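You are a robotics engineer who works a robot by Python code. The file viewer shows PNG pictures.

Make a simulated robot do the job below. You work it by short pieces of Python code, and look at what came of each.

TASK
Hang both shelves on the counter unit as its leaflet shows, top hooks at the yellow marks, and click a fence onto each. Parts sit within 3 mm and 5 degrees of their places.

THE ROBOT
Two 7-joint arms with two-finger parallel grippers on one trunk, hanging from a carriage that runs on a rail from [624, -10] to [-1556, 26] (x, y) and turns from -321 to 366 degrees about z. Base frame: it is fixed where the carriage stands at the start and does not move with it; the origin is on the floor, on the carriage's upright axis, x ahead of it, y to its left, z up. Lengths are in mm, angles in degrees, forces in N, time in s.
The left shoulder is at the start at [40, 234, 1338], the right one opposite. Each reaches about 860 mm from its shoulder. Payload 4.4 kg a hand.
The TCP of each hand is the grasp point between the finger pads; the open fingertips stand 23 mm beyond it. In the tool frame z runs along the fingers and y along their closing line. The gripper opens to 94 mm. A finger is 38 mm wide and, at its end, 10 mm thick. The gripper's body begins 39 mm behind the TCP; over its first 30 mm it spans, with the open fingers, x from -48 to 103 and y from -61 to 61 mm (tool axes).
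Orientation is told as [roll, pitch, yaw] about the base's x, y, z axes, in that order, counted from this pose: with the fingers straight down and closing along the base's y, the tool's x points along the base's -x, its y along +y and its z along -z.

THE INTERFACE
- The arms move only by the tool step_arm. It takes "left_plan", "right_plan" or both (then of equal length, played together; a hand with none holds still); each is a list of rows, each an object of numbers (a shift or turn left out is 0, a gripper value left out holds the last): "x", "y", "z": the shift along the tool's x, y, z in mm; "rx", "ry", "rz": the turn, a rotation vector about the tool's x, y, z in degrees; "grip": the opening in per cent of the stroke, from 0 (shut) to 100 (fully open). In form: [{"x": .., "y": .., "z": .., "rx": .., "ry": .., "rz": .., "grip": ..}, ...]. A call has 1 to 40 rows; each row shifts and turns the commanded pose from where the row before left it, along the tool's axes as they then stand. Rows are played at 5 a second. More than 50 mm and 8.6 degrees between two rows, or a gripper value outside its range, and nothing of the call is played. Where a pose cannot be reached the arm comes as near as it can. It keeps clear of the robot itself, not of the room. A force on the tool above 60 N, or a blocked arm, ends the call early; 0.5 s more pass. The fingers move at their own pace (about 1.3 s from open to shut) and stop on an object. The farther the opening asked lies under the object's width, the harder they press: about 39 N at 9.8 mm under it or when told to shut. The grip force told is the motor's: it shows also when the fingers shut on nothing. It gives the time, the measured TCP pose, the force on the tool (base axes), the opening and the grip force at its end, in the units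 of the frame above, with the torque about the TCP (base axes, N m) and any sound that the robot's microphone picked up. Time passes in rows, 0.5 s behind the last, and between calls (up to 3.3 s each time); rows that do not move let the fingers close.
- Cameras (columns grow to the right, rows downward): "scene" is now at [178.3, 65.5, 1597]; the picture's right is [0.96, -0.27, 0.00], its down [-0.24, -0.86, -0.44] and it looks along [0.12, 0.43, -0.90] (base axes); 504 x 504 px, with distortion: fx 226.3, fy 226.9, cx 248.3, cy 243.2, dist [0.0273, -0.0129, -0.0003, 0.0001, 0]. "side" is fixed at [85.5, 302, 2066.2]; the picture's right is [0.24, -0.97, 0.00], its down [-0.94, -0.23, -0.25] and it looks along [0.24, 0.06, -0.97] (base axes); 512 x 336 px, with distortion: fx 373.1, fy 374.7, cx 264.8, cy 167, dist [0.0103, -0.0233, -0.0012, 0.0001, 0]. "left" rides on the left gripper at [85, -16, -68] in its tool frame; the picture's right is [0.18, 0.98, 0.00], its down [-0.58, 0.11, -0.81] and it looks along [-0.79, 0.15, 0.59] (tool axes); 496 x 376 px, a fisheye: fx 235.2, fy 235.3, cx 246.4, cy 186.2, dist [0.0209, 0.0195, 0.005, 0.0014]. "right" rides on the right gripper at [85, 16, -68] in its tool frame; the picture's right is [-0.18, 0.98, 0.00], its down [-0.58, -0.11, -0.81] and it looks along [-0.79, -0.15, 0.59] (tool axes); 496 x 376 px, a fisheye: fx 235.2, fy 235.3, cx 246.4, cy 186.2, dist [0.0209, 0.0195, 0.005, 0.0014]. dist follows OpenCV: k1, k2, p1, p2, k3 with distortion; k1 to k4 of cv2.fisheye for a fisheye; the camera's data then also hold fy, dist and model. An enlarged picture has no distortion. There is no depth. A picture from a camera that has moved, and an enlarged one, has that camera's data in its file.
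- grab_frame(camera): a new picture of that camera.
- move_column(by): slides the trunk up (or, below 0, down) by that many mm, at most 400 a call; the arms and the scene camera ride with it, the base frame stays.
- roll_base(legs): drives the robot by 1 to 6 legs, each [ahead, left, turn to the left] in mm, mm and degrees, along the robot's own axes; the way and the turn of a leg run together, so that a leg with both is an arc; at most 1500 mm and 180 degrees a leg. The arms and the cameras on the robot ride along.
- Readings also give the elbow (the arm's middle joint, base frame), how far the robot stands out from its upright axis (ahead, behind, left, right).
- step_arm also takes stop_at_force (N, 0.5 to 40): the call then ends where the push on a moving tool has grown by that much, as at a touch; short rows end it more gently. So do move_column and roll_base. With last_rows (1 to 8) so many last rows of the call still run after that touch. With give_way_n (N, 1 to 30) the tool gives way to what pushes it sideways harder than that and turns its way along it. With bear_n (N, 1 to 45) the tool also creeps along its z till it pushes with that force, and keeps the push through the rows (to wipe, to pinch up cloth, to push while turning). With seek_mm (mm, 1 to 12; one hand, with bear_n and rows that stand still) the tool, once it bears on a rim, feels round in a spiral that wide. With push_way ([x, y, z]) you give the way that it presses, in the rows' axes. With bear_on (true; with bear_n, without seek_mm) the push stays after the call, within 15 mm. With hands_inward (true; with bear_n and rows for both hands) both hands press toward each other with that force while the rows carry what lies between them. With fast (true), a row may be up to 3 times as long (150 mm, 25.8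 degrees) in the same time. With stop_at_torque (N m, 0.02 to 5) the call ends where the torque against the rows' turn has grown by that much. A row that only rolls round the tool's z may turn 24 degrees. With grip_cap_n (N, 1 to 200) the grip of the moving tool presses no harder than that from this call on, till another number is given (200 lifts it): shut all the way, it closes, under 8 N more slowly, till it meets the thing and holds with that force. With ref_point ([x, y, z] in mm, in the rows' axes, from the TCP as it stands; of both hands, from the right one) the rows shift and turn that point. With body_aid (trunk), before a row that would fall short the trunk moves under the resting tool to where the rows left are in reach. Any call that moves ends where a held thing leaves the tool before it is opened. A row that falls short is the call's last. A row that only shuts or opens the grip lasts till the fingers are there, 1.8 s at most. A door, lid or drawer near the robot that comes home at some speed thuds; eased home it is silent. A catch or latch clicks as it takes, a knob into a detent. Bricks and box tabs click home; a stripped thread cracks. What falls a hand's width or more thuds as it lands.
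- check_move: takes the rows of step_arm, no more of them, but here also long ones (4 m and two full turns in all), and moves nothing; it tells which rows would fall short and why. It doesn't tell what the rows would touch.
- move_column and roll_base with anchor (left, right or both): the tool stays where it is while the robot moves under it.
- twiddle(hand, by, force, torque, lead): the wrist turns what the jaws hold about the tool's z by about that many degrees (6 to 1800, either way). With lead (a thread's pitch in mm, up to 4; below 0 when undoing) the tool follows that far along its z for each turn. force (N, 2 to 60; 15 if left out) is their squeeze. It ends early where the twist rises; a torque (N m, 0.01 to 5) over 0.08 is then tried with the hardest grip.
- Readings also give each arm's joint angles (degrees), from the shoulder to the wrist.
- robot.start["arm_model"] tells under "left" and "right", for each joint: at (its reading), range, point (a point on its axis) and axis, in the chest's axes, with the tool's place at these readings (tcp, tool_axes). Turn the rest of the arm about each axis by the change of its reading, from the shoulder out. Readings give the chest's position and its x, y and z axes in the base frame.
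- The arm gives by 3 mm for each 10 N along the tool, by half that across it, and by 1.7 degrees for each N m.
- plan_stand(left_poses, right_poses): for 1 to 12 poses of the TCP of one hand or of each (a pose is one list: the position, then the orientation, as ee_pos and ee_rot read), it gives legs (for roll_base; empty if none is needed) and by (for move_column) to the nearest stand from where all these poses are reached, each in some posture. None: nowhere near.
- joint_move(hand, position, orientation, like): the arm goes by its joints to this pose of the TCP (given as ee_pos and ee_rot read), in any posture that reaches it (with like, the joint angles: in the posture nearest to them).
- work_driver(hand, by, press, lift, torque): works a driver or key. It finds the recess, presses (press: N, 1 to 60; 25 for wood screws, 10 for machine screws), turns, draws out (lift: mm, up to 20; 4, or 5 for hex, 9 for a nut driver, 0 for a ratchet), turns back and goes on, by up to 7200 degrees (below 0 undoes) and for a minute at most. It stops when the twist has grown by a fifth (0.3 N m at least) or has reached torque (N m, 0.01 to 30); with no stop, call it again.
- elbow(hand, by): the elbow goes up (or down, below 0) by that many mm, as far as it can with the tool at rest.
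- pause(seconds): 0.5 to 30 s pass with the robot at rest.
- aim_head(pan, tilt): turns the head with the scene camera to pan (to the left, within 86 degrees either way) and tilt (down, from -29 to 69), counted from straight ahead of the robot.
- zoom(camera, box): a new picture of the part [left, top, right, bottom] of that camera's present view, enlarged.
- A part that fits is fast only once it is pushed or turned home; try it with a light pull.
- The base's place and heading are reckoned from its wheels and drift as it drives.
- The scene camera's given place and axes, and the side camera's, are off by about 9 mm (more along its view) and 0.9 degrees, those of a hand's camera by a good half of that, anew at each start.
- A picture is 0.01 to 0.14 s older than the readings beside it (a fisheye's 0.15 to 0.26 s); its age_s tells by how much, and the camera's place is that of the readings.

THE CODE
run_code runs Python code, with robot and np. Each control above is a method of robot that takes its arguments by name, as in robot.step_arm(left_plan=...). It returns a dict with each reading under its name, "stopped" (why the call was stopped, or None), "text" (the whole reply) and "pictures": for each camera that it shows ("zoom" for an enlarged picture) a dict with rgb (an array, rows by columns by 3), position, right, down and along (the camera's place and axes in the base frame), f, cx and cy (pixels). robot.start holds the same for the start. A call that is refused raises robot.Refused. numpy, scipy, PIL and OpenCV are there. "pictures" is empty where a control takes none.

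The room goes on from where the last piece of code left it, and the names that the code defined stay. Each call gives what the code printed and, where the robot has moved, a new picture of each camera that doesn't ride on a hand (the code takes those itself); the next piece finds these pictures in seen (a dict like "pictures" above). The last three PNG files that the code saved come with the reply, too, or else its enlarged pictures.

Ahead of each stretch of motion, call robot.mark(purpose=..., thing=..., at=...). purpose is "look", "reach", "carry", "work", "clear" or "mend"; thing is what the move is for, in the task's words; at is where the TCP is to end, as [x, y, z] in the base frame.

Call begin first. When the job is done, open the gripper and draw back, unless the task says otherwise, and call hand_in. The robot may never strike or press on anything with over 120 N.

Request:
begin()

```text
The code runs in /workdir/runs/start0.
clock: 0.0
left_ee_pos: [392.9, 493.0, 1290.7]
left_ee_rot: [-0.1, 0.0, 0.0]
left_force: [-0.5, -0.3, 0.0]
left_torque: [0.04, -0.01, -0.02]
left_finger_gap: 94.2
left_finger_force: 0.0
left_joint angles: [-4.6, 107.9, 9.2, 110.5, 108.3, -87.8, 22.2]
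left_elbow: [77.7, 590.1, 1454.9]
right_ee_pos: [530.2, 69.6, 1419.8]
right_ee_rot: [0.0, -0.1, -0.1]
right_force: [0.0, -0.2, -0.5]
right_torque: [-0.01, -0.01, 0.01]
right_finger_gap: 94.1
right_finger_force: 0.1
right_joint angles: [108.0, -0.4, -75.1, 64.4, -79.2, 110.7, -110.8]
right_elbow: [390.9, -203.0, 1460.4]
trunk travel left (down, up): [-475.0, 295.0]
robot x, y, heading: [1.1, -1.6, -0.0]
stands out: [579.0, 94.0, 666.0, 296.0]
chest position: [-0.4, -0.2, 1338.3]
chest axes: [[1.0, 0.0, 0.0], [0.0, 1.0, 0.0], [0.0, 0.0, 1.0]]
head pan, tilt: [74.4, 63.7]
at 0 s; pictures: scene, side
```

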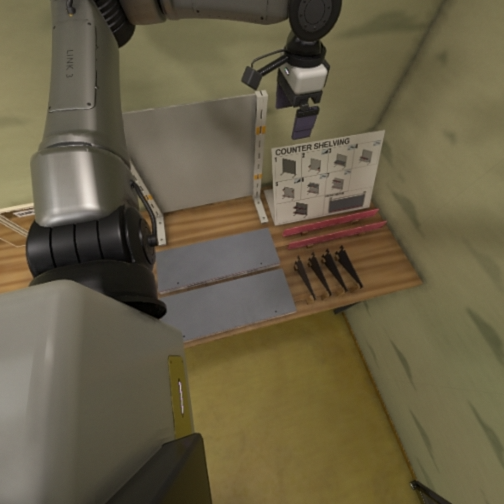

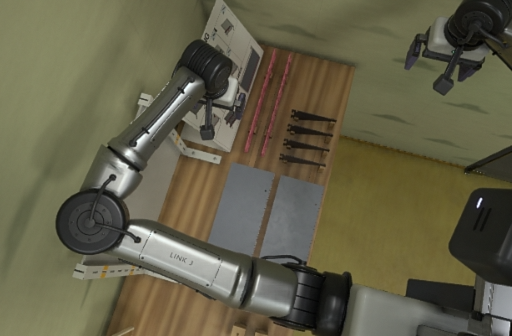

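```python
from PIL import Image
import cv2, json
print(robot.start.keys())
print(robot.start['text'])
print(json.dumps(robot.start['arm_model'], default=str))
def sv(p,name,scale=1):
    im=Image.fromarray(p['rgb'])
    if scale!=1: im=im.resize((int(im.width*scale),int(im.height*scale)),Image.LANCZOS)
    im.save(name)
def info(p):
    return {k:(v if k!='rgb' else v.shape) for k,v in p.items()}
z1=robot.zoom(camera='scene',box=[265,120,395,235]); print(z1['text']); print(info(z1['pictures']['zoom']))
z2=robot.zoom(camera='scene',box=[275,200,405,310])
z3=robot.zoom(camera='scene',box=[110,80,290,260])
sv(z1['pictures']['zoom'],'a.png');sv(z2['pictures']['zoom'],'b.png');sv(z3['pictures']['zoom'],'c.png')
print(info(robot.start['pictures']['scene']))
```

```text
dict_keys(['stopped', 'text', 'clock', 'left_ee_pos', 'left_ee_rot', 'left_force', 'left_torque', 'left_finger_gap', 'left_finger_force', 'left_joint angles', 'left_elbow', 'right_ee_pos', 'right_ee_rot', 'right_force', 'right_torque', 'right_finger_gap', 'right_finger_force', 'right_joint angles', 'right_elbow', 'trunk travel left (down, up)', 'robot x, y, heading', 'stands out', 'chest position', 'chest axes', 'head pan, tilt', 'pictures', 'arm_model'])
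clock: 0.0
left_ee_pos: [392.9, 493.0, 1290.7]
left_ee_rot: [-0.1, 0.0, 0.0]
left_force: [-0.5, -0.3, 0.0]
left_torque: [0.04, -0.01, -0.02]
left_finger_gap: 94.2
left_finger_force: 0.0
left_joint angles: [-4.6, 107.9, 9.2, 110.5, 108.3, -87.8, 22.2]
left_elbow: [77.7, 590.1, 1454.9]
right_ee_pos: [530.2, 69.6, 1419.8]
right_ee_rot: [0.0, -0.1, -0.1]
right_force: [0.0, -0.2, -0.5]
right_torque: [-0.01, -0.01, 0.01]
right_finger_gap: 94.1
right_finger_force: 0.1
right_joint angles: [108.0, -0.4, -75.1, 64.4, -79.2, 110.7, -110.8]
right_elbow: [390.9, -203.0, 1460.4]
trunk travel left (down, up): [-475.0, 295.0]
robot x, y, heading: [1.1, -1.6, -0.0]
stands out: [579.0, 94.0, 666.0, 296.0]
chest position: [-0.4, -0.2, 1338.3]
chest axes: [[1.0, 0.0, 0.0], [0.0, 1.0, 0.0], [0.0, 0.0, 1.0]]
head pan, tilt: [74.4, 63.7]
{"left": {"at": [-4.56, 107.95, 9.2, 110.45, 108.3, -87.77, 22.23], "range": [[-66.0, 170.0], [-23.0, 147.0], [-147.0, 147.0], [2.0, 144.0], [-164.0, 164.0], [-115.0, 115.0], [-172.0, 172.0]], "point": [[40.0, 161.4, 0.0], [40.0, 234.3, 0.0], [42.8, 341.2, 34.5], [80.3, 589.1, 117.3], [188.3, 577.0, 123.1], [392.9, 493.2, 114.5], [392.9, 493.2, 59.5]], "axis": [[0.0, -1.0, 0.0], [0.9968, 0.0, -0.0796], [-0.0245, -0.9513, -0.3071], [0.0847, 0.3042, -0.9489], [-0.9248, 0.3786, 0.0388], [-0.3789, -0.9255, 0.0005], [0.0001, 0.0005, 1.0]], "slides": [false, false, false, false, false, false, false], "tcp": [392.9, 493.1, -47.5], "tool_axes": [[-1.0, 0.0005, 0.0001], [0.0005, 1.0, -0.0005], [-0.0001, -0.0005, -1.0]]}, "right": {"at": [108.05, -0.43, -75.06, 64.4, -79.24, 110.67, -110.82], "range": [[-66.0, 170.0], [-23.0, 147.0], [-147.0, 147.0], [2.0, 144.0], [-164.0, 164.0], [-115.0, 115.0], [-172.0, 172.0]], "point": [[40.0, -161.4, 0.0], [40.0, -234.4, 0.0], [146.8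, -233.5, 34.8], [393.3, -201.3, 123.6], [456.0, -123.1, 165.8], [529.6, 70.5, 243.9], [529.6, 70.5, 188.9]], "axis": [[0.0, -1.0, 0.0], [0.3098, 0.0, -0.9508], [0.9508, 0.0075, 0.3098], [-0.2975, -0.2578, 0.9193], [0.3326, 0.8746, 0.3529], [-0.9347, 0.3554, 0.0002], [-0.0003, 0.0, -1.0]], "slides": [false, false, false, false, false, false, false], "tcp": [529.6, 70.5, 81.9], "tool_axes": [[-1.0, -0.0001, 0.0003], [-0.0001, 1.0, 0.0], [-0.0003, 0.0, -1.0]]}}
3.91 times; it has an f, cx and cy of its own
{'position': array([ 178.3,   65.5, 1597. ]), 'right': array([ 0.9633, -0.2685,  0.    ]), 'down': array([-0.2407, -0.8634, -0.4434]), 'along': array([ 0.1191,  0.4272, -0.8963]), 'f': 885.4, 'cx': -64.8, 'cy': 506.2, 'age_s': 0.023, 'rgb': (504, 504, 3)}
{'position': array([ 178.3,   65.5, 1597. ]), 'right': array([ 0.9633, -0.2685,  0.    ]), 'down': array([-0.2407, -0.8634, -0.4434]), 'along': array([ 0.1191,  0.4272, -0.8963]), 'f': 226.3, 'cx': 248.3, 'cy': 243.2, 'fy': 226.9, 'dist': array([ 0.0273, -0.0129, -0.0003,  0.0001,  0.    ]), 'model': 'radial', 'age_s': 0.023, 'rgb': (504, 504, 3)}
at 0 s; pictures: a.png, b.png, c.png
```

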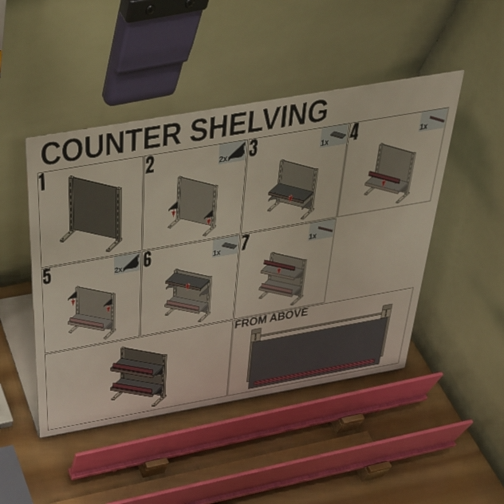

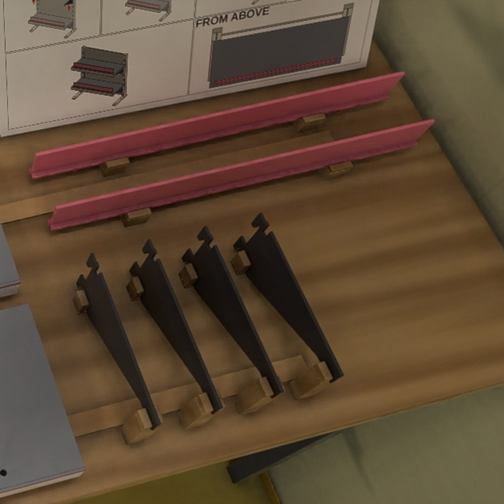

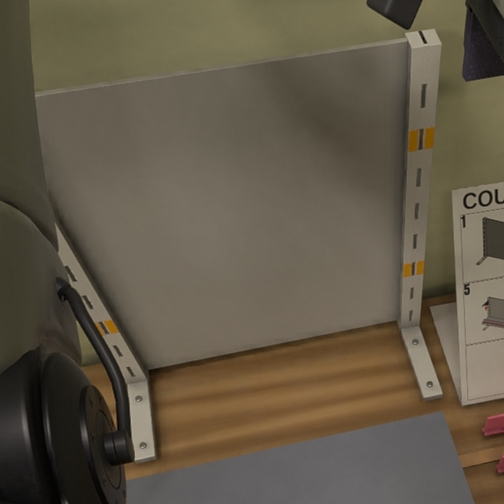

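```python
def Z(cam,box):
    return robot.zoom(camera=cam,box=box)['pictures']['zoom']
def G(cam):
    return robot.grab_frame(camera=cam)['pictures'][cam]
def mont(ps,name,cols=2):
    ims=[p['rgb'] if isinstance(p,dict) else p for p in ps]
    h=max(i.shape[0] for i in ims);w=max(i.shape[1] for i in ims)
    rows=(len(ims)+cols-1)//cols
    o=np.zeros((rows*h,cols*w,3),np.uint8)
    for k,i in enumerate(ims):
        o[(k//cols)*h:(k//cols)*h+i.shape[0],(k%cols)*w:(k%cols)*w+i.shape[1]]=i
    Image.fromarray(o).save(name)
ps=[Z('scene',[272,150,332,210]),Z('scene',[322,140,382,200]),Z('scene',[272,175,332,235]),Z('scene',[318,175,378,235])]
mont(ps,'a.png')
l=G('left');r=G('right')
sv(l,'b.png',2);sv(r,'c.png',2)
print(info(l),info(r))
```

```text
{'position': array([ 308.4,  475.7, 1360.1]), 'right': array([-1.855e-01,  9.826e-01,  9.000e-04]), 'down': array([0.5812, 0.1089, 0.8064]), 'along': array([ 0.7924,  0.1502, -0.5913]), 'f': 235.2, 'cx': 246.4, 'cy': 186.2, 'fy': 235.3, 'dist': array([0.0209, 0.0195, 0.005 , 0.0014]), 'model': 'fisheye', 'age_s': 0.245, 'rgb': (376, 496, 3)} {'position': array([ 443.9,   85.2, 1489.9]), 'right': array([1.849e-01, 9.827e-01, 6.000e-04]), 'down': array([ 0.5826, -0.1101,  0.8052]), 'along': array([ 0.7914, -0.1485, -0.593 ]), 'f': 235.2, 'cx': 246.4, 'cy': 186.2, 'fy': 235.3, 'dist': array([0.0209, 0.0195, 0.005 , 0.0014]), 'model': 'fisheye', 'age_s': 0.235, 'rgb': (376, 496, 3)}
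at 0 s; pictures: a.png, b.png, c.png
```

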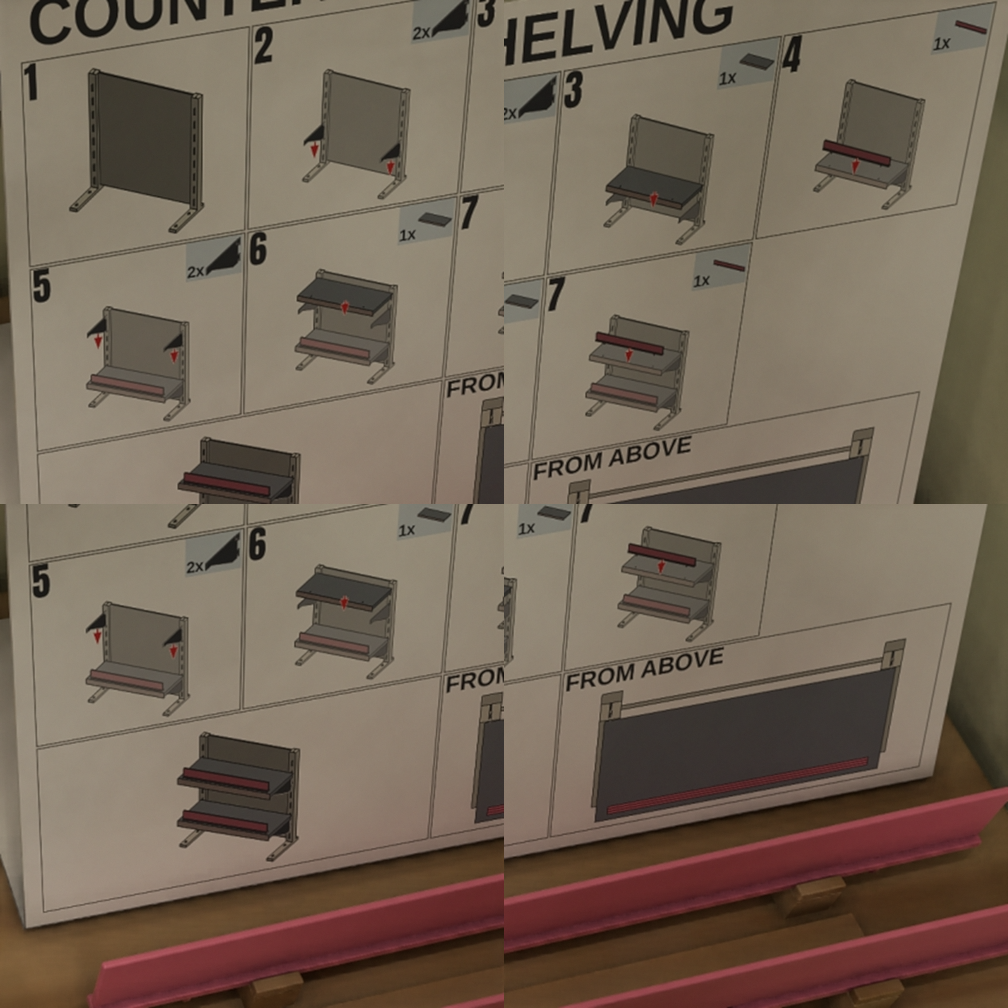

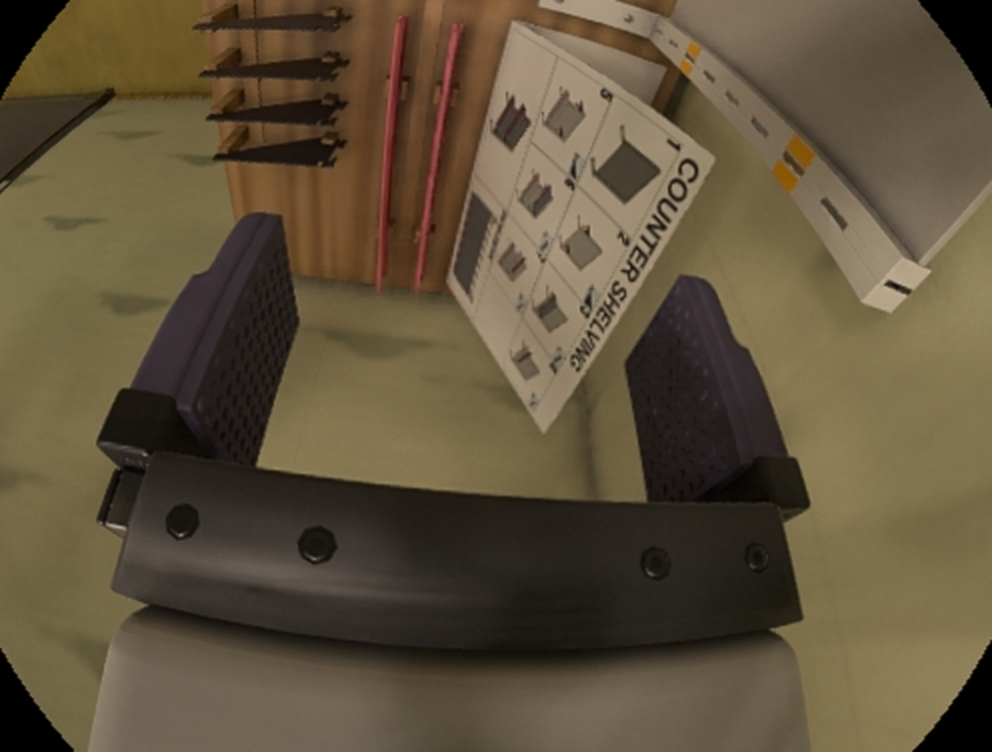

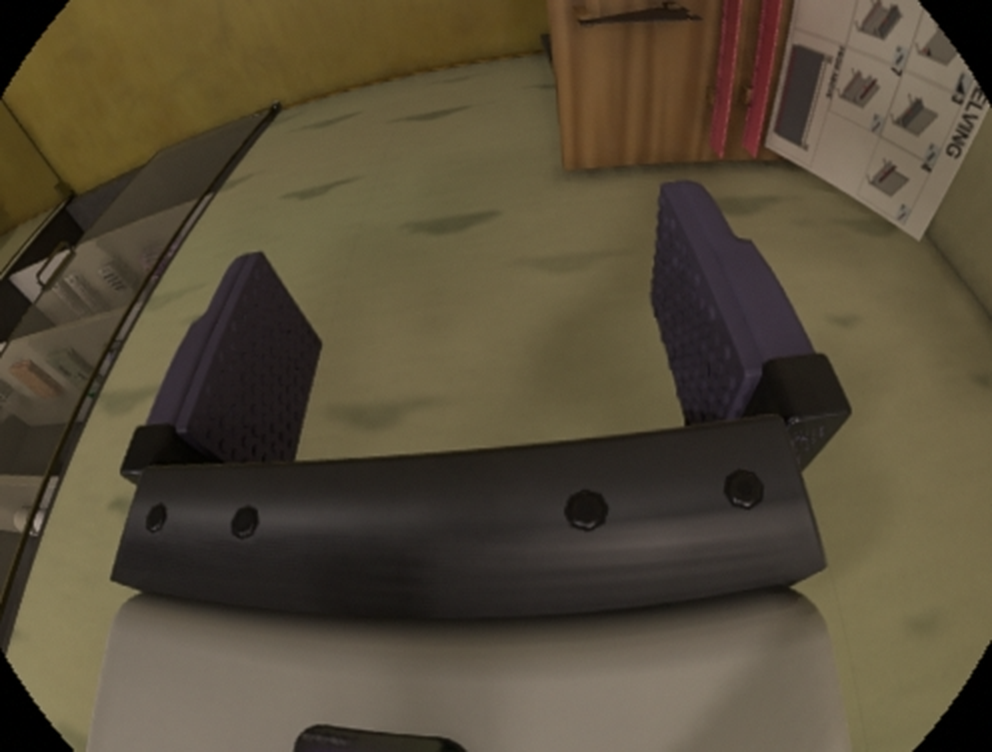

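```python
S0=G('scene');D0=G('side');L0=l;R0=r
sv(D0,'a.png',2.5)
ps=[Z('side',[270,100,345,175]),Z('side',[235,45,315,125]),Z('side',[225,100,305,180]),Z('side',[210,155,330,275])]
mont(ps,'b.png')
ps=[Z('left',[90,0,190,100]),Z('left',[170,0,270,100]),Z('left',[310,0,410,100]),Z('left',[370,60,470,160])]
mont(ps,'c.png')
```

```text
at 0 s; pictures: a.png, b.png, c.png
```

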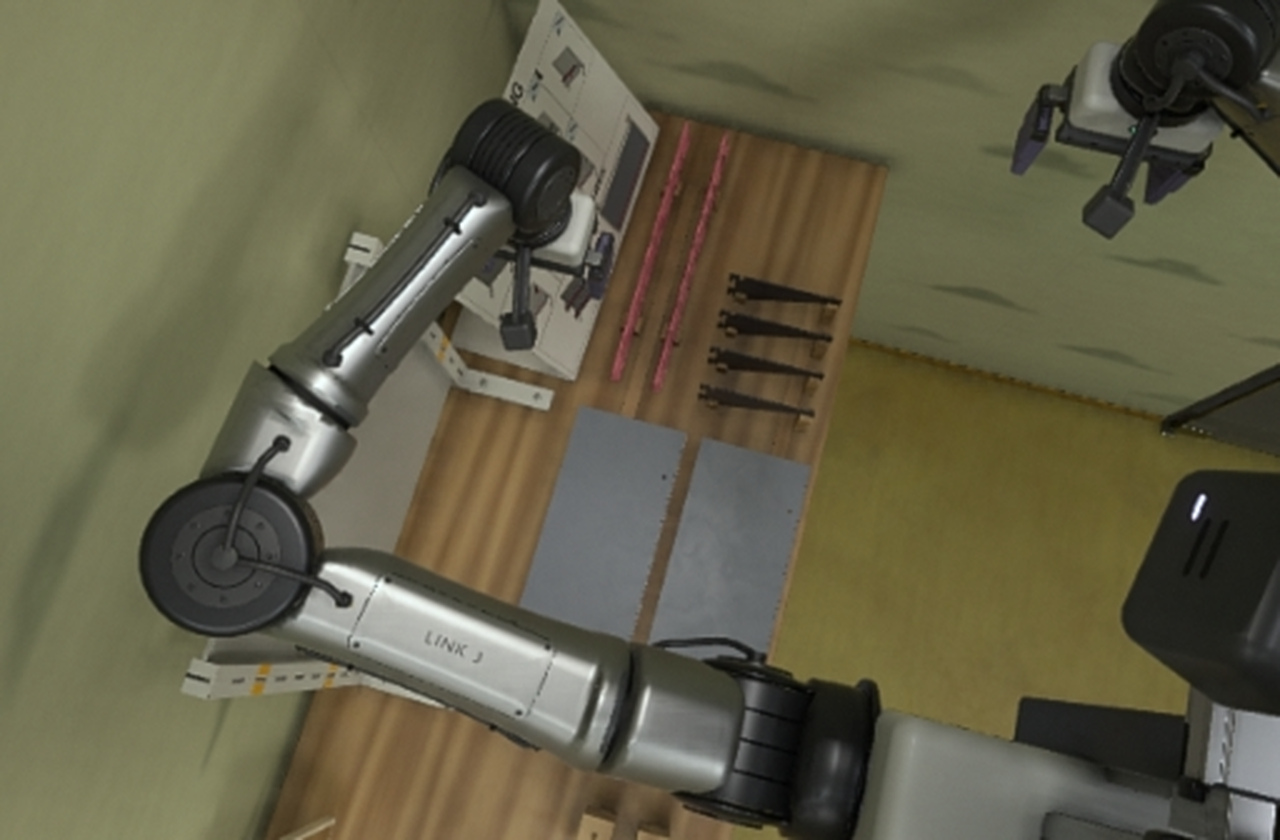

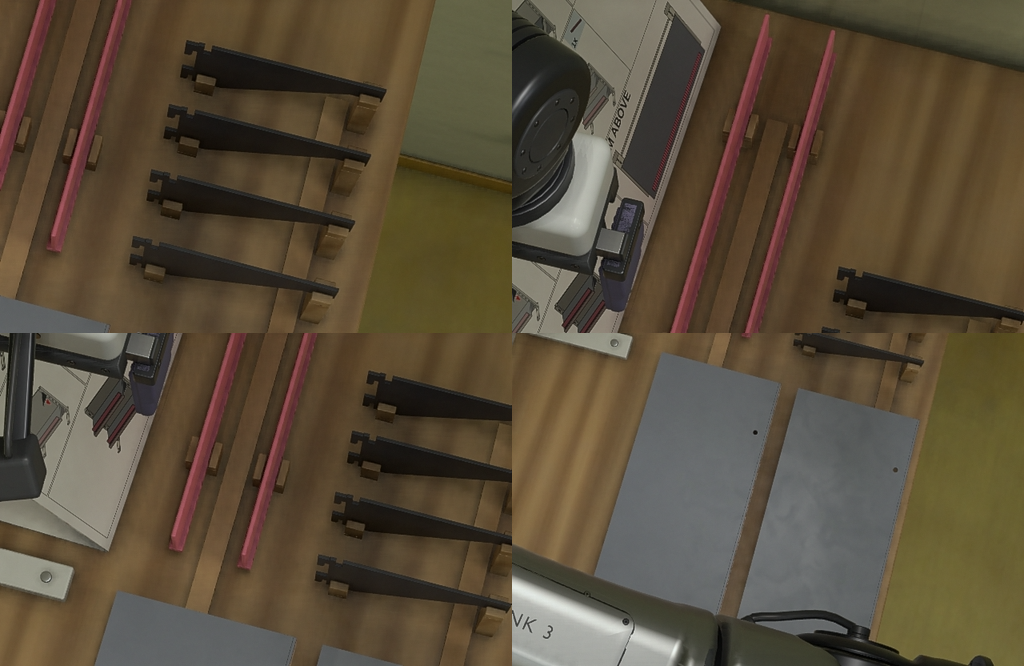

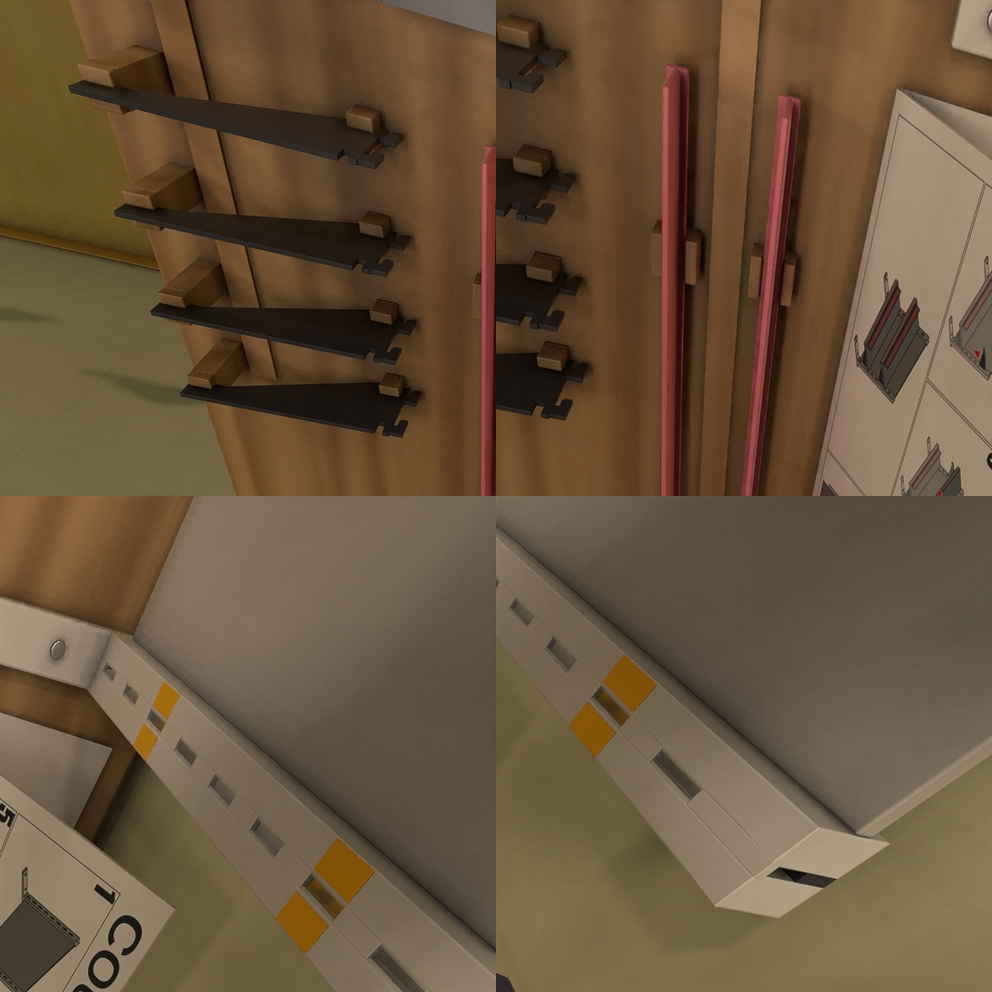

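```python
ps=[Z('scene',[285,240,345,300]),Z('scene',[320,235,380,295]),Z('scene',[275,205,335,265]),Z('scene',[335,195,395,255])]
mont(ps,'a.png')
ps=[Z('scene',[150,230,230,310]),Z('scene',[220,215,300,295]),Z('scene',[160,280,240,360]),Z('scene',[230,260,310,340])]
mont(ps,'b.png')
sv(S0,'c.png',2.5)
```

```text
at 0 s; pictures: a.png, b.png, c.png
```

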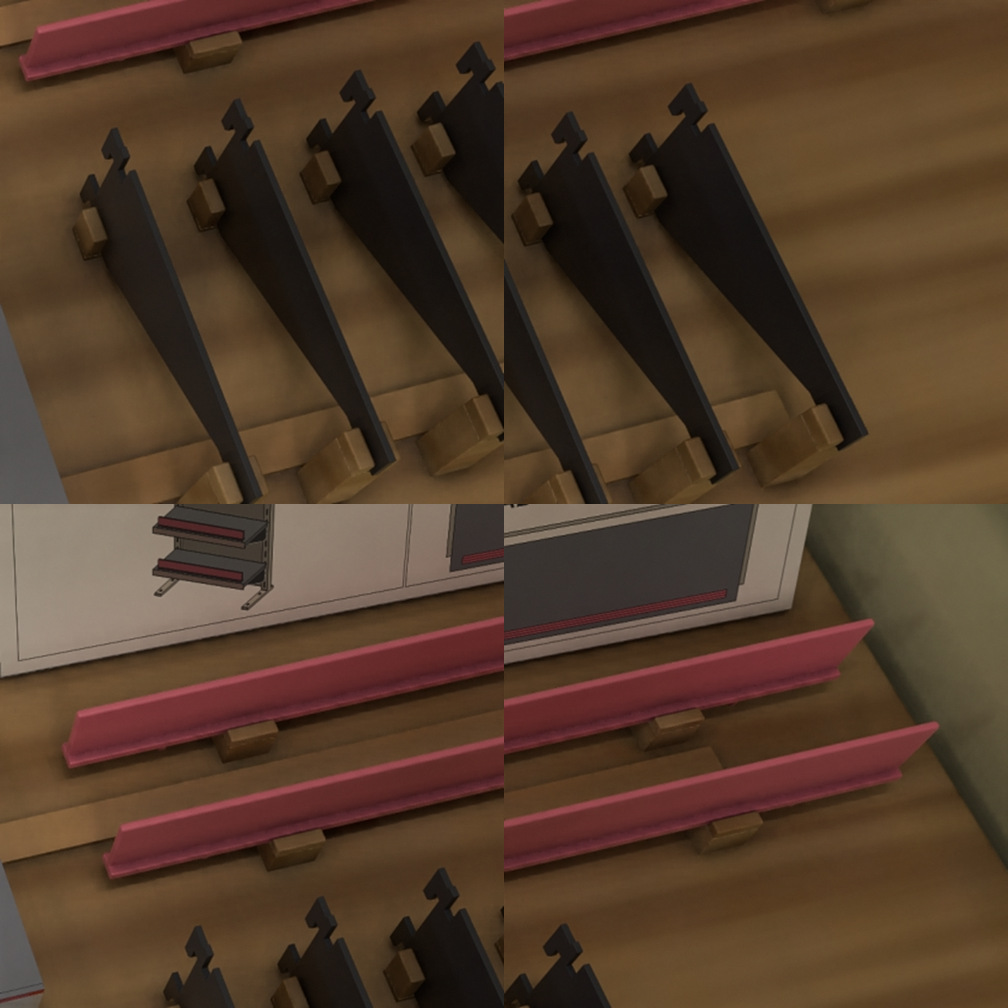

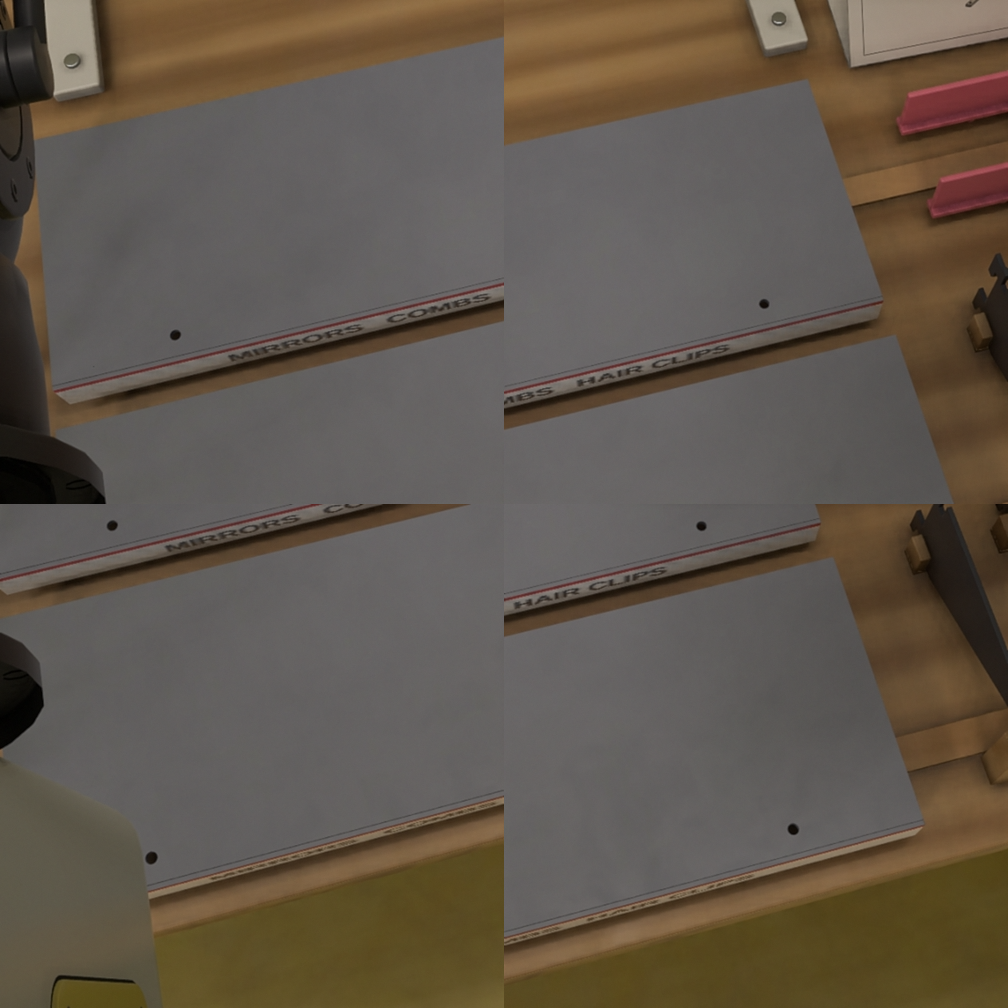

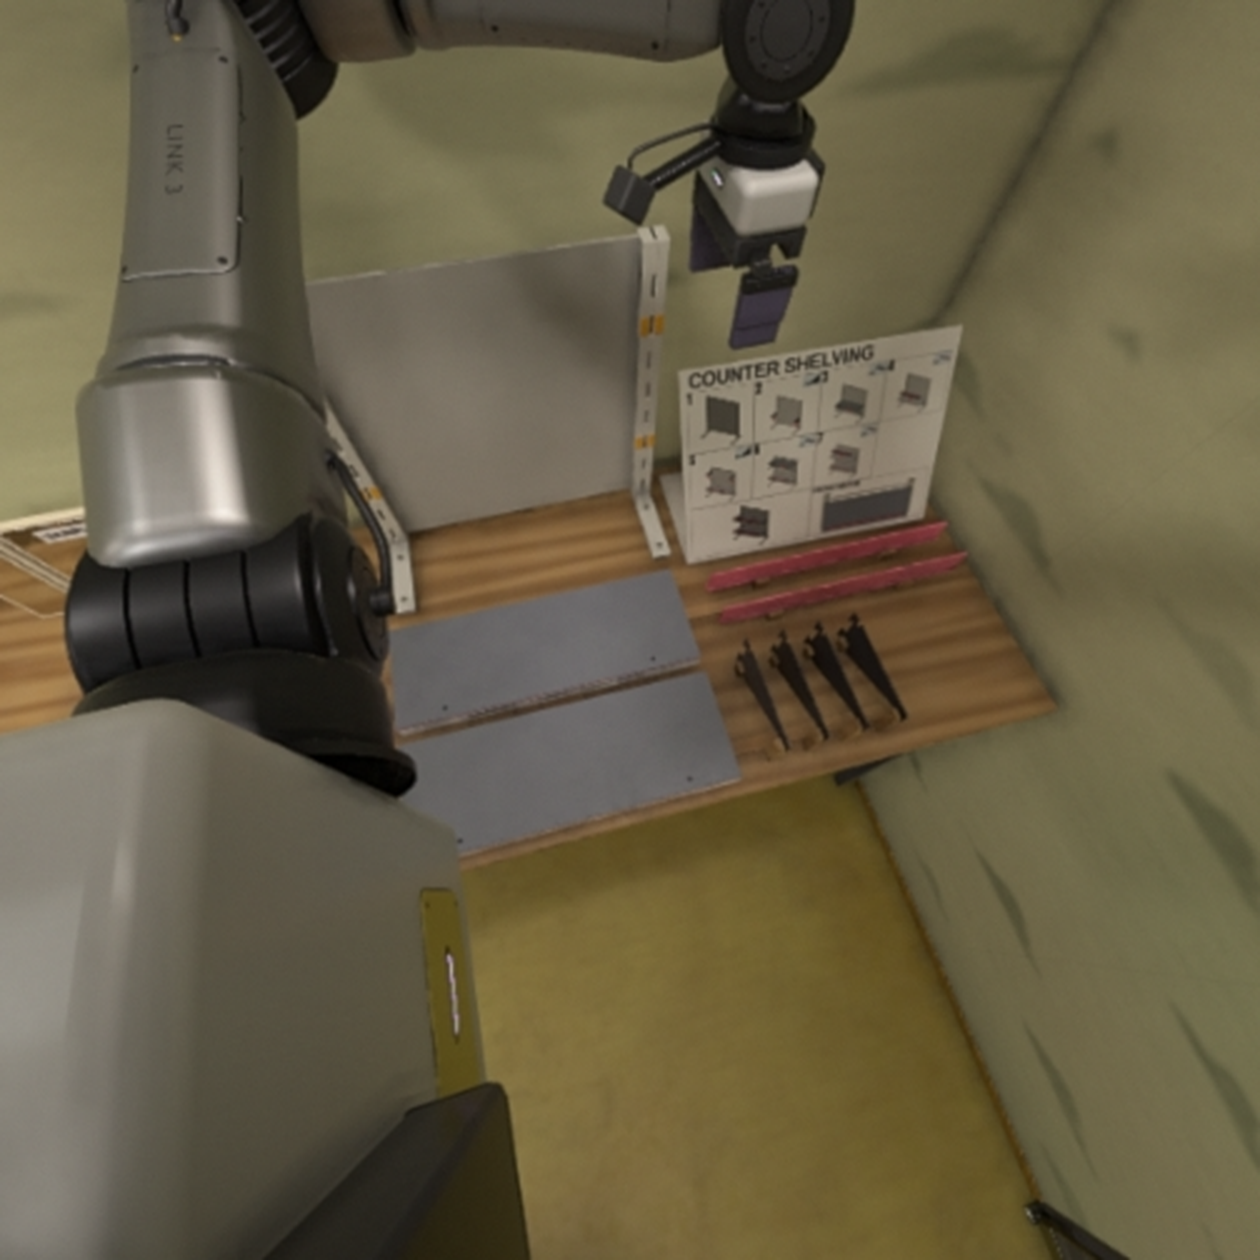

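```python
from scipy.spatial.transform import Rotation as Rot
from scipy.optimize import least_squares
np.set_printoptions(precision=2,suppress=True,linewidth=160)
def camR(p): 
    M=np.array([p['right'],p['down'],p['along']],float).T
    u,s,vt=np.linalg.svd(M); return u@vt
def Kof(p): return np.array([[p['f'],0,p['cx']],[0,p.get('fy',p['f']),p['cy']],[0,0,1.]])
def rayc(p,uv):
    uv=np.array(uv,float).reshape(-1,1,2)
    m=p.get('model')
    if m=='fisheye':
        x=(uv[:,0,0]-p['cx'])/p['f'];y=(uv[:,0,1]-p['cy'])/p['fy']
        td=np.hypot(x,y);k=p['dist'];t=td.copy()
        for _ in range(20): t=td/(1+k[0]*t**2+k[1]*t**4+k[2]*t**6+k[3]*t**8)
        s=np.sin(t)/np.maximum(td,1e-9)
        d=np.stack([x*s,y*s,np.cos(t)],1)
    else:
        n=cv2.undistortPoints(uv,Kof(p),np.array(p['dist']) if m=='radial' else None)[:,0]
        d=np.c_[n,np.ones(len(n))]
    return d/np.linalg.norm(d,axis=1)[:,None]
def ray(p,uv):
    return np.array(p['position'],float),(camR(p)@rayc(p,uv).T).T[0]
def projc(p,c):
    m=p.get('model')
    if m=='fisheye':
        r=np.hypot(c[:,0],c[:,1]);t=np.arctan2(r,c[:,2]);k=p['dist']
        td=t*(1+k[0]*t**2+k[1]*t**4+k[2]*t**6+k[3]*t**8)
        return np.c_[p['f']*td*c[:,0]/r+p['cx'],p['fy']*td*c[:,1]/r+p['cy']]
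    return cv2.projectPoints(c,np.zeros(3),np.zeros(3),Kof(p),np.array(p['dist']) if m=='radial' else None)[0][:,0]
def proj(p,P):
    P=np.array(P,float).reshape(-1,3)
    return projc(p,(P-p['position'])@camR(p))
def onplane(p,uv,ax,val):
    o,d=ray(p,uv); return o+d*(val-o[ax])/d[ax]
def tri(*obs):
    A=np.zeros((3,3));b=np.zeros(3);rs=[]
    for p,uv in obs:
        o,d=ray(p,uv);M=np.eye(3)-np.outer(d,d);A+=M;b+=M@o;rs.append((o,M))
    X=np.linalg.solve(A,b)
    return X,np.array([np.linalg.norm(M@(X-o)) for o,M in rs])
sA=Z('scene',[285,240,345,300]);sB=Z('scene',[320,235,380,295]);sF1=Z('scene',[275,205,335,265]);sF2=Z('scene',[335,195,395,255])
sH1=Z('scene',[150,230,230,310]);sH2=Z('scene',[220,215,300,295]);sH3=Z('scene',[160,280,240,360]);sH4=Z('scene',[230,260,310,340])
sU=Z('scene',[110,80,290,260])
dA=Z('side',[270,100,345,175]);dF2=Z('side',[235,45,315,125]);dF1=Z('side',[225,100,305,180]);dH=Z('side',[210,155,330,275])
lA=Z('left',[90,0,190,100]);lF=Z('left',[170,0,270,100]);lU1=Z('left',[310,0,410,100]);lU2=Z('left',[370,60,470,160])
print(info(lA));print(info(dA))
print('br1 tip',tri((sA,(259,497)),(dA,(338,291)),(lA,(70,86))))
print('br2 tip',tri((sA,(394,461)),(dA,(353,223)),(lA,(116,210))))
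print('br3 tip',tri((sB,(737-504,468)),(dA,(369,157)),(lA,(152,313))))
print('br4 tip',tri((sB,(865-504,434)),(dA,(385,92)),(lA,(181,393))))
print('br1 hook',tri((sA,(114,129)),(dA,(133,238)),(lA,(383,161))))
print('br2 hook',tri((sA,(238,100)),(dA,(151,173)),(lA,(392,270))))
print('br3 hook',tri((sA,(359,71)),(dA,(169,107)),(lA,(401,358))))
print('br4 hook',tri((sB,(688-504,84)),(dA,(187,42)),(lA,(406,433))))
print('U top right front',tri((sU,(440,43)),(lU2,(778-496,918-496))))
print('U top left front',tri((sU,(411,46)),(lU2,(820-496,828-496))))
print('mark up',tri((sU,(421,139)),(lU2,(612-496,707-496))))
print('mark lo',tri((sU,(413,268)),(lU1,(156,721-496))))
print('foot screw',tri((sU,(415,343)),(lU1,(58,650-496))))
print('foot screw2',tri((sU,(430,385)),(dF1,(46,577-333))))
print('shelf far hole',tri((sH2,(764-504,304)),(dH,(755-512,432-333))))
print('shelf near hole',tri((sH4,(793-504,829-504)),(dH,(895-512,469-333))))
print('shelf far corner',tri((sH2,(807-504,81)),(dH,(661-512,353-333))))
print('shelf near corner',tri((sH4,(834-504,560-504)),(dH,(798-512,390-333))))
print('fence near left top',tri((sF1,(122,825-504)),(dF1,(243,563-333)),(lF,(668-496,82))))
print('fence far left top',tri((sF1,(79,712-504)),(dF1,(176,544-333)),(lF,(784-496,114))))
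print('fence near right top',tri((sF2,(938-504,724-504)),(dF2,(833-512,31))))
print('fence far right top',tri((sF2,(873-504,621-504)),(dF2,(767-512,16))))
```

```text
{'position': array([ 308.4,  475.7, 1360.1]), 'right': array([-0.19,  0.98,  0.  ]), 'down': array([0.58, 0.11, 0.81]), 'along': array([ 0.79,  0.15, -0.59]), 'f': 640.2, 'cx': 642.7, 'cy': 745.1, 'age_s': 0.245, 'rgb': (496, 496, 3)}
{'position': array([  85.5,  302. , 2066.2]), 'right': array([ 0.24, -0.97,  0.  ]), 'down': array([-0.94, -0.23, -0.25]), 'along': array([ 0.24,  0.06, -0.97]), 'f': 1663.8, 'cx': 65.5, 'cy': 297.0, 'age_s': 0.023, 'rgb': (333, 512, 3)}
br1 tip (array([440.3 , 171.11, 840.37]), array([4.42, 6.5 , 2.42]))
br2 tip (array([497.39, 170.31, 839.2 ]), array([4.53, 6.73, 2.54]))
br3 tip (array([554.19, 169.31, 840.23]), array([4.59, 6.49, 3.09]))
br4 tip (array([610.34, 168.05, 840.  ]), array([4.52, 6.25, 3.06]))
br1 hook (array([446.65, 336.59, 825.48]), array([1.35, 3.56, 2.56]))
br2 hook (array([504.24, 335.08, 824.76]), array([1.26, 2.51, 1.49]))
br3 hook (array([562.64, 334.21, 823.08]), array([1.16, 2.2 , 1.13]))
br4 hook (array([619.34, 332.63, 826.07]), array([1.87, 2.38, 2.22]))
U top right front (array([ 350.35,  555.31, 1299.67]), array([12.54, 12.54]))
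U top left front (array([ 433.94,  873.82, 1088.95]), array([2.7, 2.7]))
mark up (array([ 401.78,  716.45, 1073.44]), array([1.27, 1.27]))
mark lo (array([392.7 , 694.03, 878.07]), array([1.1, 1.1]))
foot screw (array([392.43, 662.12, 736.41]), array([0.77, 0.77]))
foot screw2 (array([391.46, 567.02, 754.06]), array([3.07, 3.07]))
shelf far hole (array([315.37, 358.07, 782.44]), array([3.89, 3.89]))
shelf near hole (array([315.77, 175.7 , 760.16]), array([4.32, 4.32]))
shelf far corner (array([386.79, 499.46, 784.37]), array([2.41, 2.41]))
shelf near corner (array([386.39, 318.75, 770.73]), array([1.25, 1.25]))
fence near left top (array([434.82, 397.98, 810.36]), array([1.61, 2.14, 0.67]))
fence far left top (array([436.39, 458.6 , 810.9 ]), array([0.86, 1.41, 0.74]))
fence near right top (array([857.19, 392.06, 797.  ]), array([2.1, 2.1]))
fence far right top (array([856.08, 453.75, 799.13]), array([1.92, 1.92]))
at 0 s; pictures: 043_zoom.png, 044_zoom.png, 045_zoom.png
```

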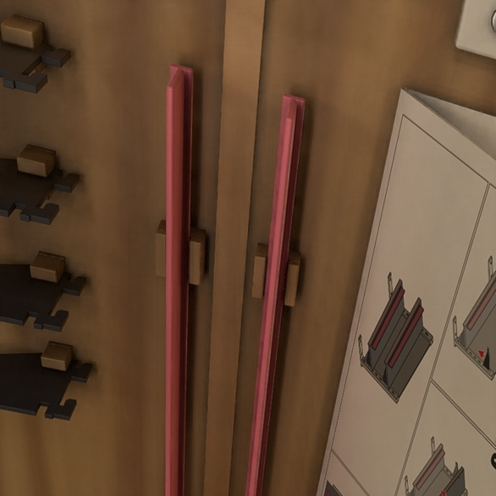

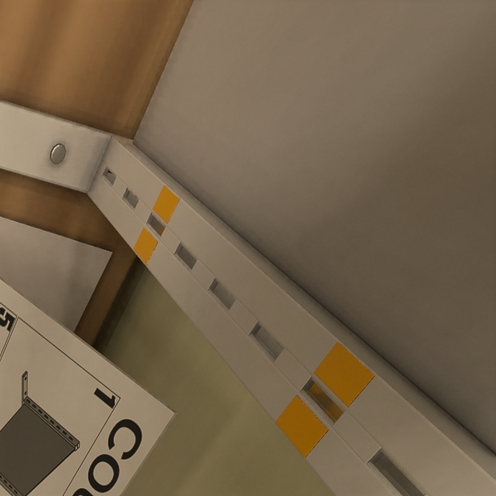

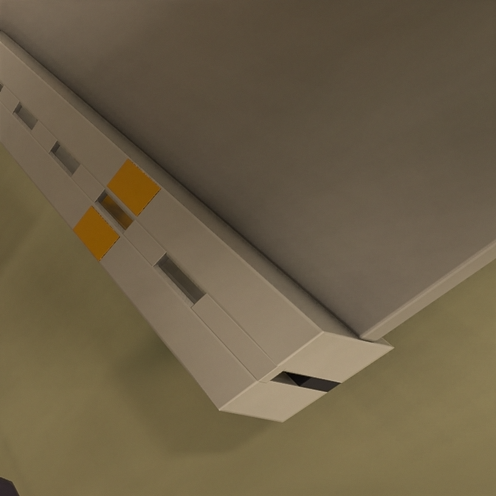

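```python
zt=755
for n,uv in dict(backedge1=(665,472),backedge2=(20,535),cornerFR=(1057,707),front1=(470,868),front2=(830,775)).items():
    print(n,onplane(S0,np.array(uv)/2.5,2,zt))
for n,uv in dict(cornerFR=(887,167),front=(812,490),front2=(775,650),back=(300,750),back2=(265,835),thing=(598,825),thing2=(655,832),thing3=(332,822)).items():
    print('side',n,onplane(D0,np.array(uv)/2.5,2,zt))
print('cab floor',onplane(D0,np.array((1165,432))/2.5,2,0),onplane(S0,np.array((1033,1212))/2.5,2,0),onplane(R0,np.array((277,107))/2,2,0))
print('cornerFR',tri((S0,np.array((1057,707))/2.5),(D0,np.array((887,167))/2.5),(R0,np.array((565,168))/2)))
print('U right top',tri((D0,np.array((362,249))/2.5),(S0,np.array((653,233))/2.5),(L0,np.array((898,286))/2)))
print('U left top',onplane(D0,np.array((197,678))/2.5,2,1170))
print('leaflet TL',tri((S0,np.array((679,370))/2.5),(L0,np.array((714,158))/2)))
print('leaflet TR',tri((S0,np.array((962,325))/2.5),(L0,np.array((543,432))/2),(R0,np.array((920,239))/2)))
print('leaflet BL',tri((S0,np.array((687,562))/2.5),(L0,np.array((515,21))/2),(D0,np.array((574,379))/2.5)))
ps=[Z('scene',[0,180,70,250]),Z('side',[90,276,290,336]),Z('side',[60,230,180,310]),Z('side',[400,160,512,336])]
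mont(ps,'a.png')
```

```text
backedge1 [446.68 718.48 755.  ]
backedge2 [-682.6   884.83  755.  ]
cornerFR [880.65 129.1  755.  ]
front1 [-10.04 145.94 755.  ]
front2 [508.93 127.42 755.  ]
side cornerFR [880.48 140.33 755.  ]
side front [357.17 149.98 755.  ]
side front2 [129.4  154.11 755.  ]
side back [-149.55  739.7   755.  ]
side back2 [-260.    749.22  755.  ]
side thing [-142.64  331.26  755.  ]
side thing2 [-132.8   256.97  755.  ]
side thing3 [-223.62  669.51  755.  ]
cab floor [ 837.56 -688.94    0.  ] [ 834.09 -727.66    0.  ] [ 834.15 -718.83    0.  ]
cornerFR (array([873.53, 134.59, 756.02]), array([ 7.53,  8.21, 10.22]))
U right top (array([ 384.35,  678.61, 1223.87]), array([1.26, 6.08, 6.27]))
U left top [ -38.81  714.7  1170.  ]
leaflet TL (array([ 440.17,  689.83, 1012.92]), array([0.48, 0.48]))
leaflet TR (array([ 842.01,  640.58, 1044.38]), array([7.99, 9.24, 5.61]))
leaflet BL (array([429.26, 524.15, 750.03]), array([3.44, 2.31, 5.47]))
at 0 s; pictures: a.png
```

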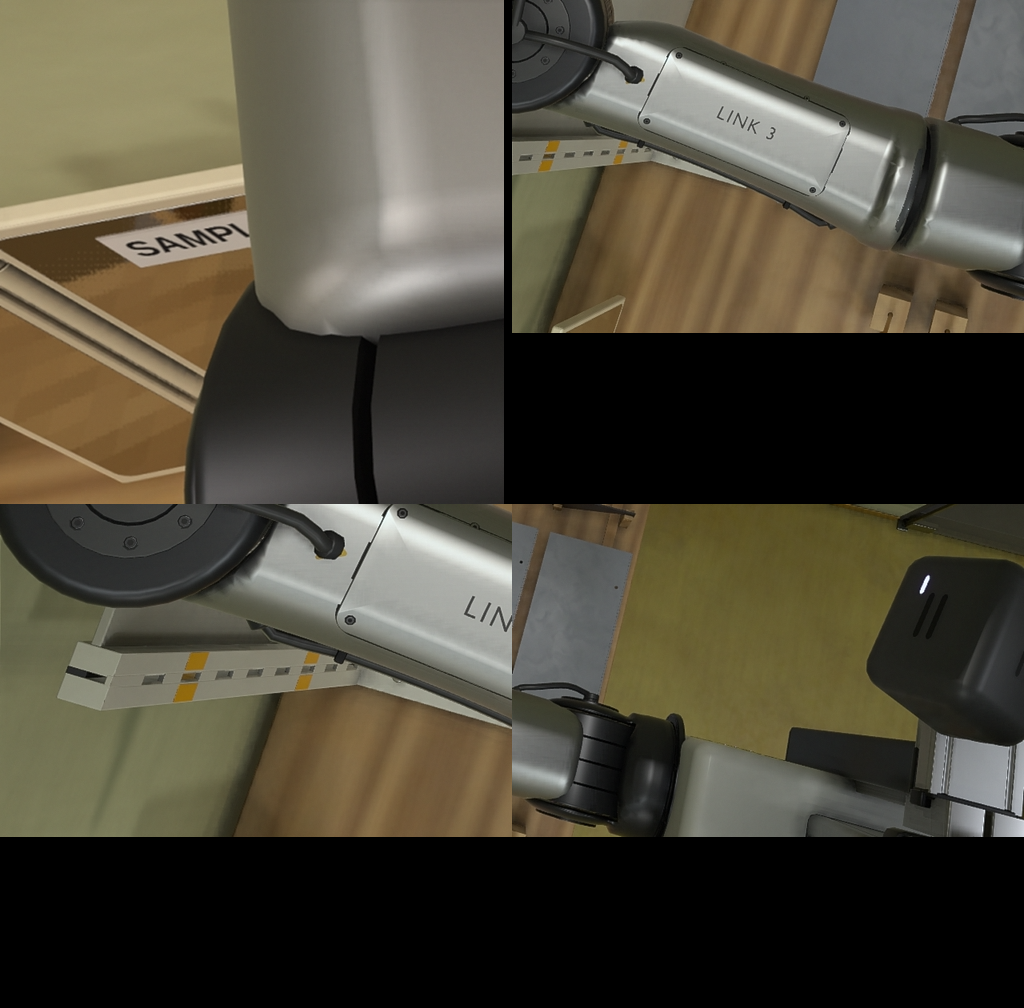

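```python
from scipy.spatial.transform import Slerp
from scipy.interpolate import PchipInterpolator, CubicSpline
RD=np.diag([-1.,1,-1])
def Rm(rpy): return Rot.from_euler('xyz',rpy,degrees=True).as_matrix()@RD
def rpy(R): return Rot.from_matrix(R@RD).as_euler('xyz',degrees=True)
def rx(a): return Rot.from_euler('x',a,degrees=True).as_matrix()
def ry(a): return Rot.from_euler('y',a,degrees=True).as_matrix()
def rz(a): return Rot.from_euler('z',a,degrees=True).as_matrix()
ST={'r':robot.start}
def pose(h): return np.array(ST['r'][h+'_ee_pos'],float),Rm(ST['r'][h+'_ee_rot'])
def upd(r,hands=('right',)):
    ST['r']=r
    print('stopped:',r['stopped'],'t',r.get('clock'))
    for h in hands:
        print(h,'pos',r[h+'_ee_pos'],'rot',r[h+'_ee_rot'],'F',r[h+'_force'],'T',r[h+'_torque'],'gap',r[h+'_finger_gap'],r[h+'_finger_force'],'\n   q',r[h+'_joint angles'],'elbow',r[h+'_elbow'])
    for ln in r['text'].split('\n'):
        if not any(ln.startswith(k) for k in ('clock','left_','right_','trunk travel','robot x','stands out','chest ','head pan')): print('  >',ln)
    return r
def torows(p0,R0_,poses,grips=None):
    rows=[];p,R=p0,R0_
    for i,(q,Q) in enumerate(poses):
        d=R.T@(q-p);w=Rot.from_matrix(R.T@Q).as_rotvec(degrees=True)
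        row=dict(x=d[0],y=d[1],z=d[2],rx=w[0],ry=w[1],rz=w[2]);row={k:float(v) for k,v in row.items()}
        if grips is not None and grips[i] is not None: row['grip']=float(grips[i])
        rows.append(row);p,R=q,Q
    return rows
def path(p0,R0_,wps,v=36,w=6.5,n=None,blend=25):
    # polyline with rounded corners, eased ends
    P=[p0]+[np.array(a,float) for a,b in wps];Rs=[R0_]
    for a,b in wps: Rs.append(Rs[-1] if b is None else b)
    seg=[max(np.linalg.norm(P[i+1]-P[i])/v,np.degrees(Rot.from_matrix(Rs[i].T@Rs[i+1]).magnitude())/w,1e-3) for i in range(len(P)-1)]
    s=np.r_[0,np.cumsum(seg)];sl=Slerp(s,Rot.from_matrix(np.array(Rs)));P=np.array(P)
    def lin(t): return np.array([np.interp(t,s,P[:,k]) for k in range(3)])
    def pos(t):
        for i in range(1,len(P)-1):
            b=min(blend/v,seg[i-1]/2,seg[i]/2)
            if abs(t-s[i])<b:
                u=(t-s[i]+b)/(2*b);return (1-u)**2*lin(s[i]-b)+2*u*(1-u)*P[i]+u*u*lin(s[i]+b)
        return lin(t)
    if n is None: n=int(np.ceil(s[-1]))+2 if s[-1]>1 else 2
    wt=np.array([min(1,(i+1)/2.5,(n-i)/2.5) for i in range(n)]);ts=np.minimum(np.cumsum(wt)/wt.sum()*s[-1],s[-1])
    return [(pos(t),sl(t).as_matrix()) for t in ts]
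def plan(h,wps,grip=None,gstart=0,**k):
    p,R=pose(h);ps=path(p,R,wps,**k)
    g=[None]*len(ps)
    if grip is not None: g[min(gstart,len(ps)-1)]=grip
    return torows(p,R,ps,g)
def go(h,wps,grip=None,gstart=0,kw={},tail=0,**k):
    rows=plan(h,wps,grip,gstart,**k)+[{'x':0.}]*tail
    return upd(robot.step_arm(**{h+'_plan':rows},**kw),(h,))
def chk(h,wps,**k):
    print(robot.check_move(**{h+'_plan':plan(h,wps,**k)})['text'])
AM=robot.start['arm_model']
def fk(h,q):
    m=AM[h];R=np.eye(3);t=np.zeros(3);pts=[]
    for a0,a,pt,ax in zip(m['at'],q,m['point'],m['axis']):
        pt=np.array(pt);ax=np.array(ax)/np.linalg.norm(ax);Q=Rot.from_rotvec(ax*np.radians(a-a0)).as_matrix()
        pts.append(R@pt+t);t=t+R@(pt-Q@pt);R=R@Q
    return R@np.array(m['tcp'])+t,R@np.array(m['tool_axes']).T,np.array(pts)
def ik(h,p,R,chest,hd,q0=None,tries=6):
    C=rz(hd);pl=C.T@(np.array(p)-chest);Rl=C.T@R;rg=np.array(AM[h]['range']);mid=rg.mean(1);hw=(rg[:,1]-rg[:,0])/2;out=[]
    rs=np.random.RandomState(0)
    for k in range(tries):
        qi=np.array(q0,float) if (q0 is not None and k==0) else mid+hw*rs.uniform(-.7,.7,7)
        def f(q):
            a,B,_=fk(h,q);return np.r_[a-pl,Rot.from_matrix(Rl.T@B).as_rotvec(degrees=True)*3,((q-mid)/hw)**3*.5]
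        s=least_squares(f,np.clip(qi,rg[:,0]+.1,rg[:,1]-.1),bounds=(rg[:,0],rg[:,1]),max_nfev=60)
        out.append((round(np.linalg.norm(s.fun[:6]),1),s.cost,s.x,C@fk(h,s.x)[2][3]+chest))
    out.sort(key=lambda o:o[1]);return out
Rv=Rm([0,0,89])
for hd,zc in [(96,1220)]:
  for nm,p in dict(b1=(445,255,820),b4=(615,255,820),UL=(-70,610,870),UR=(392,605,870),ULu=(-70,610,1070),URu=(392,605,1070)).items():
    o=ik('right',p,Rv,np.array([0,0,zc]),hd,tries=3)[0];print(hd,nm,o[0],o[2].round(),o[3].round())
```

```text
96 b1 0.0 [  5.  96. -62. 126.  53. -43.  56.] [ 601.  117. 1234.]
96 b4 0.0 [  4. 103. -68. 102.  95. -25.   7.] [ 598.  111. 1275.]
96 UL 0.0 [ 72.   4. -90.  55.  75. -79.  60.] [ 186.  418. 1102.]
96 UR 0.0 [ 55.  54. -64.  75.  72. -81.  24.] [ 492.  299. 1092.]
96 ULu 0.0 [ 91.   8. -90.  66.  91. -91.  65.] [ 209.  439. 1228.]
96 URu 0.0 [ 95.  61. -95.  84.  92. -89.  29.] [ 518.  303. 1234.]
at 0 s; pictures: none, as the robot has not moved
```

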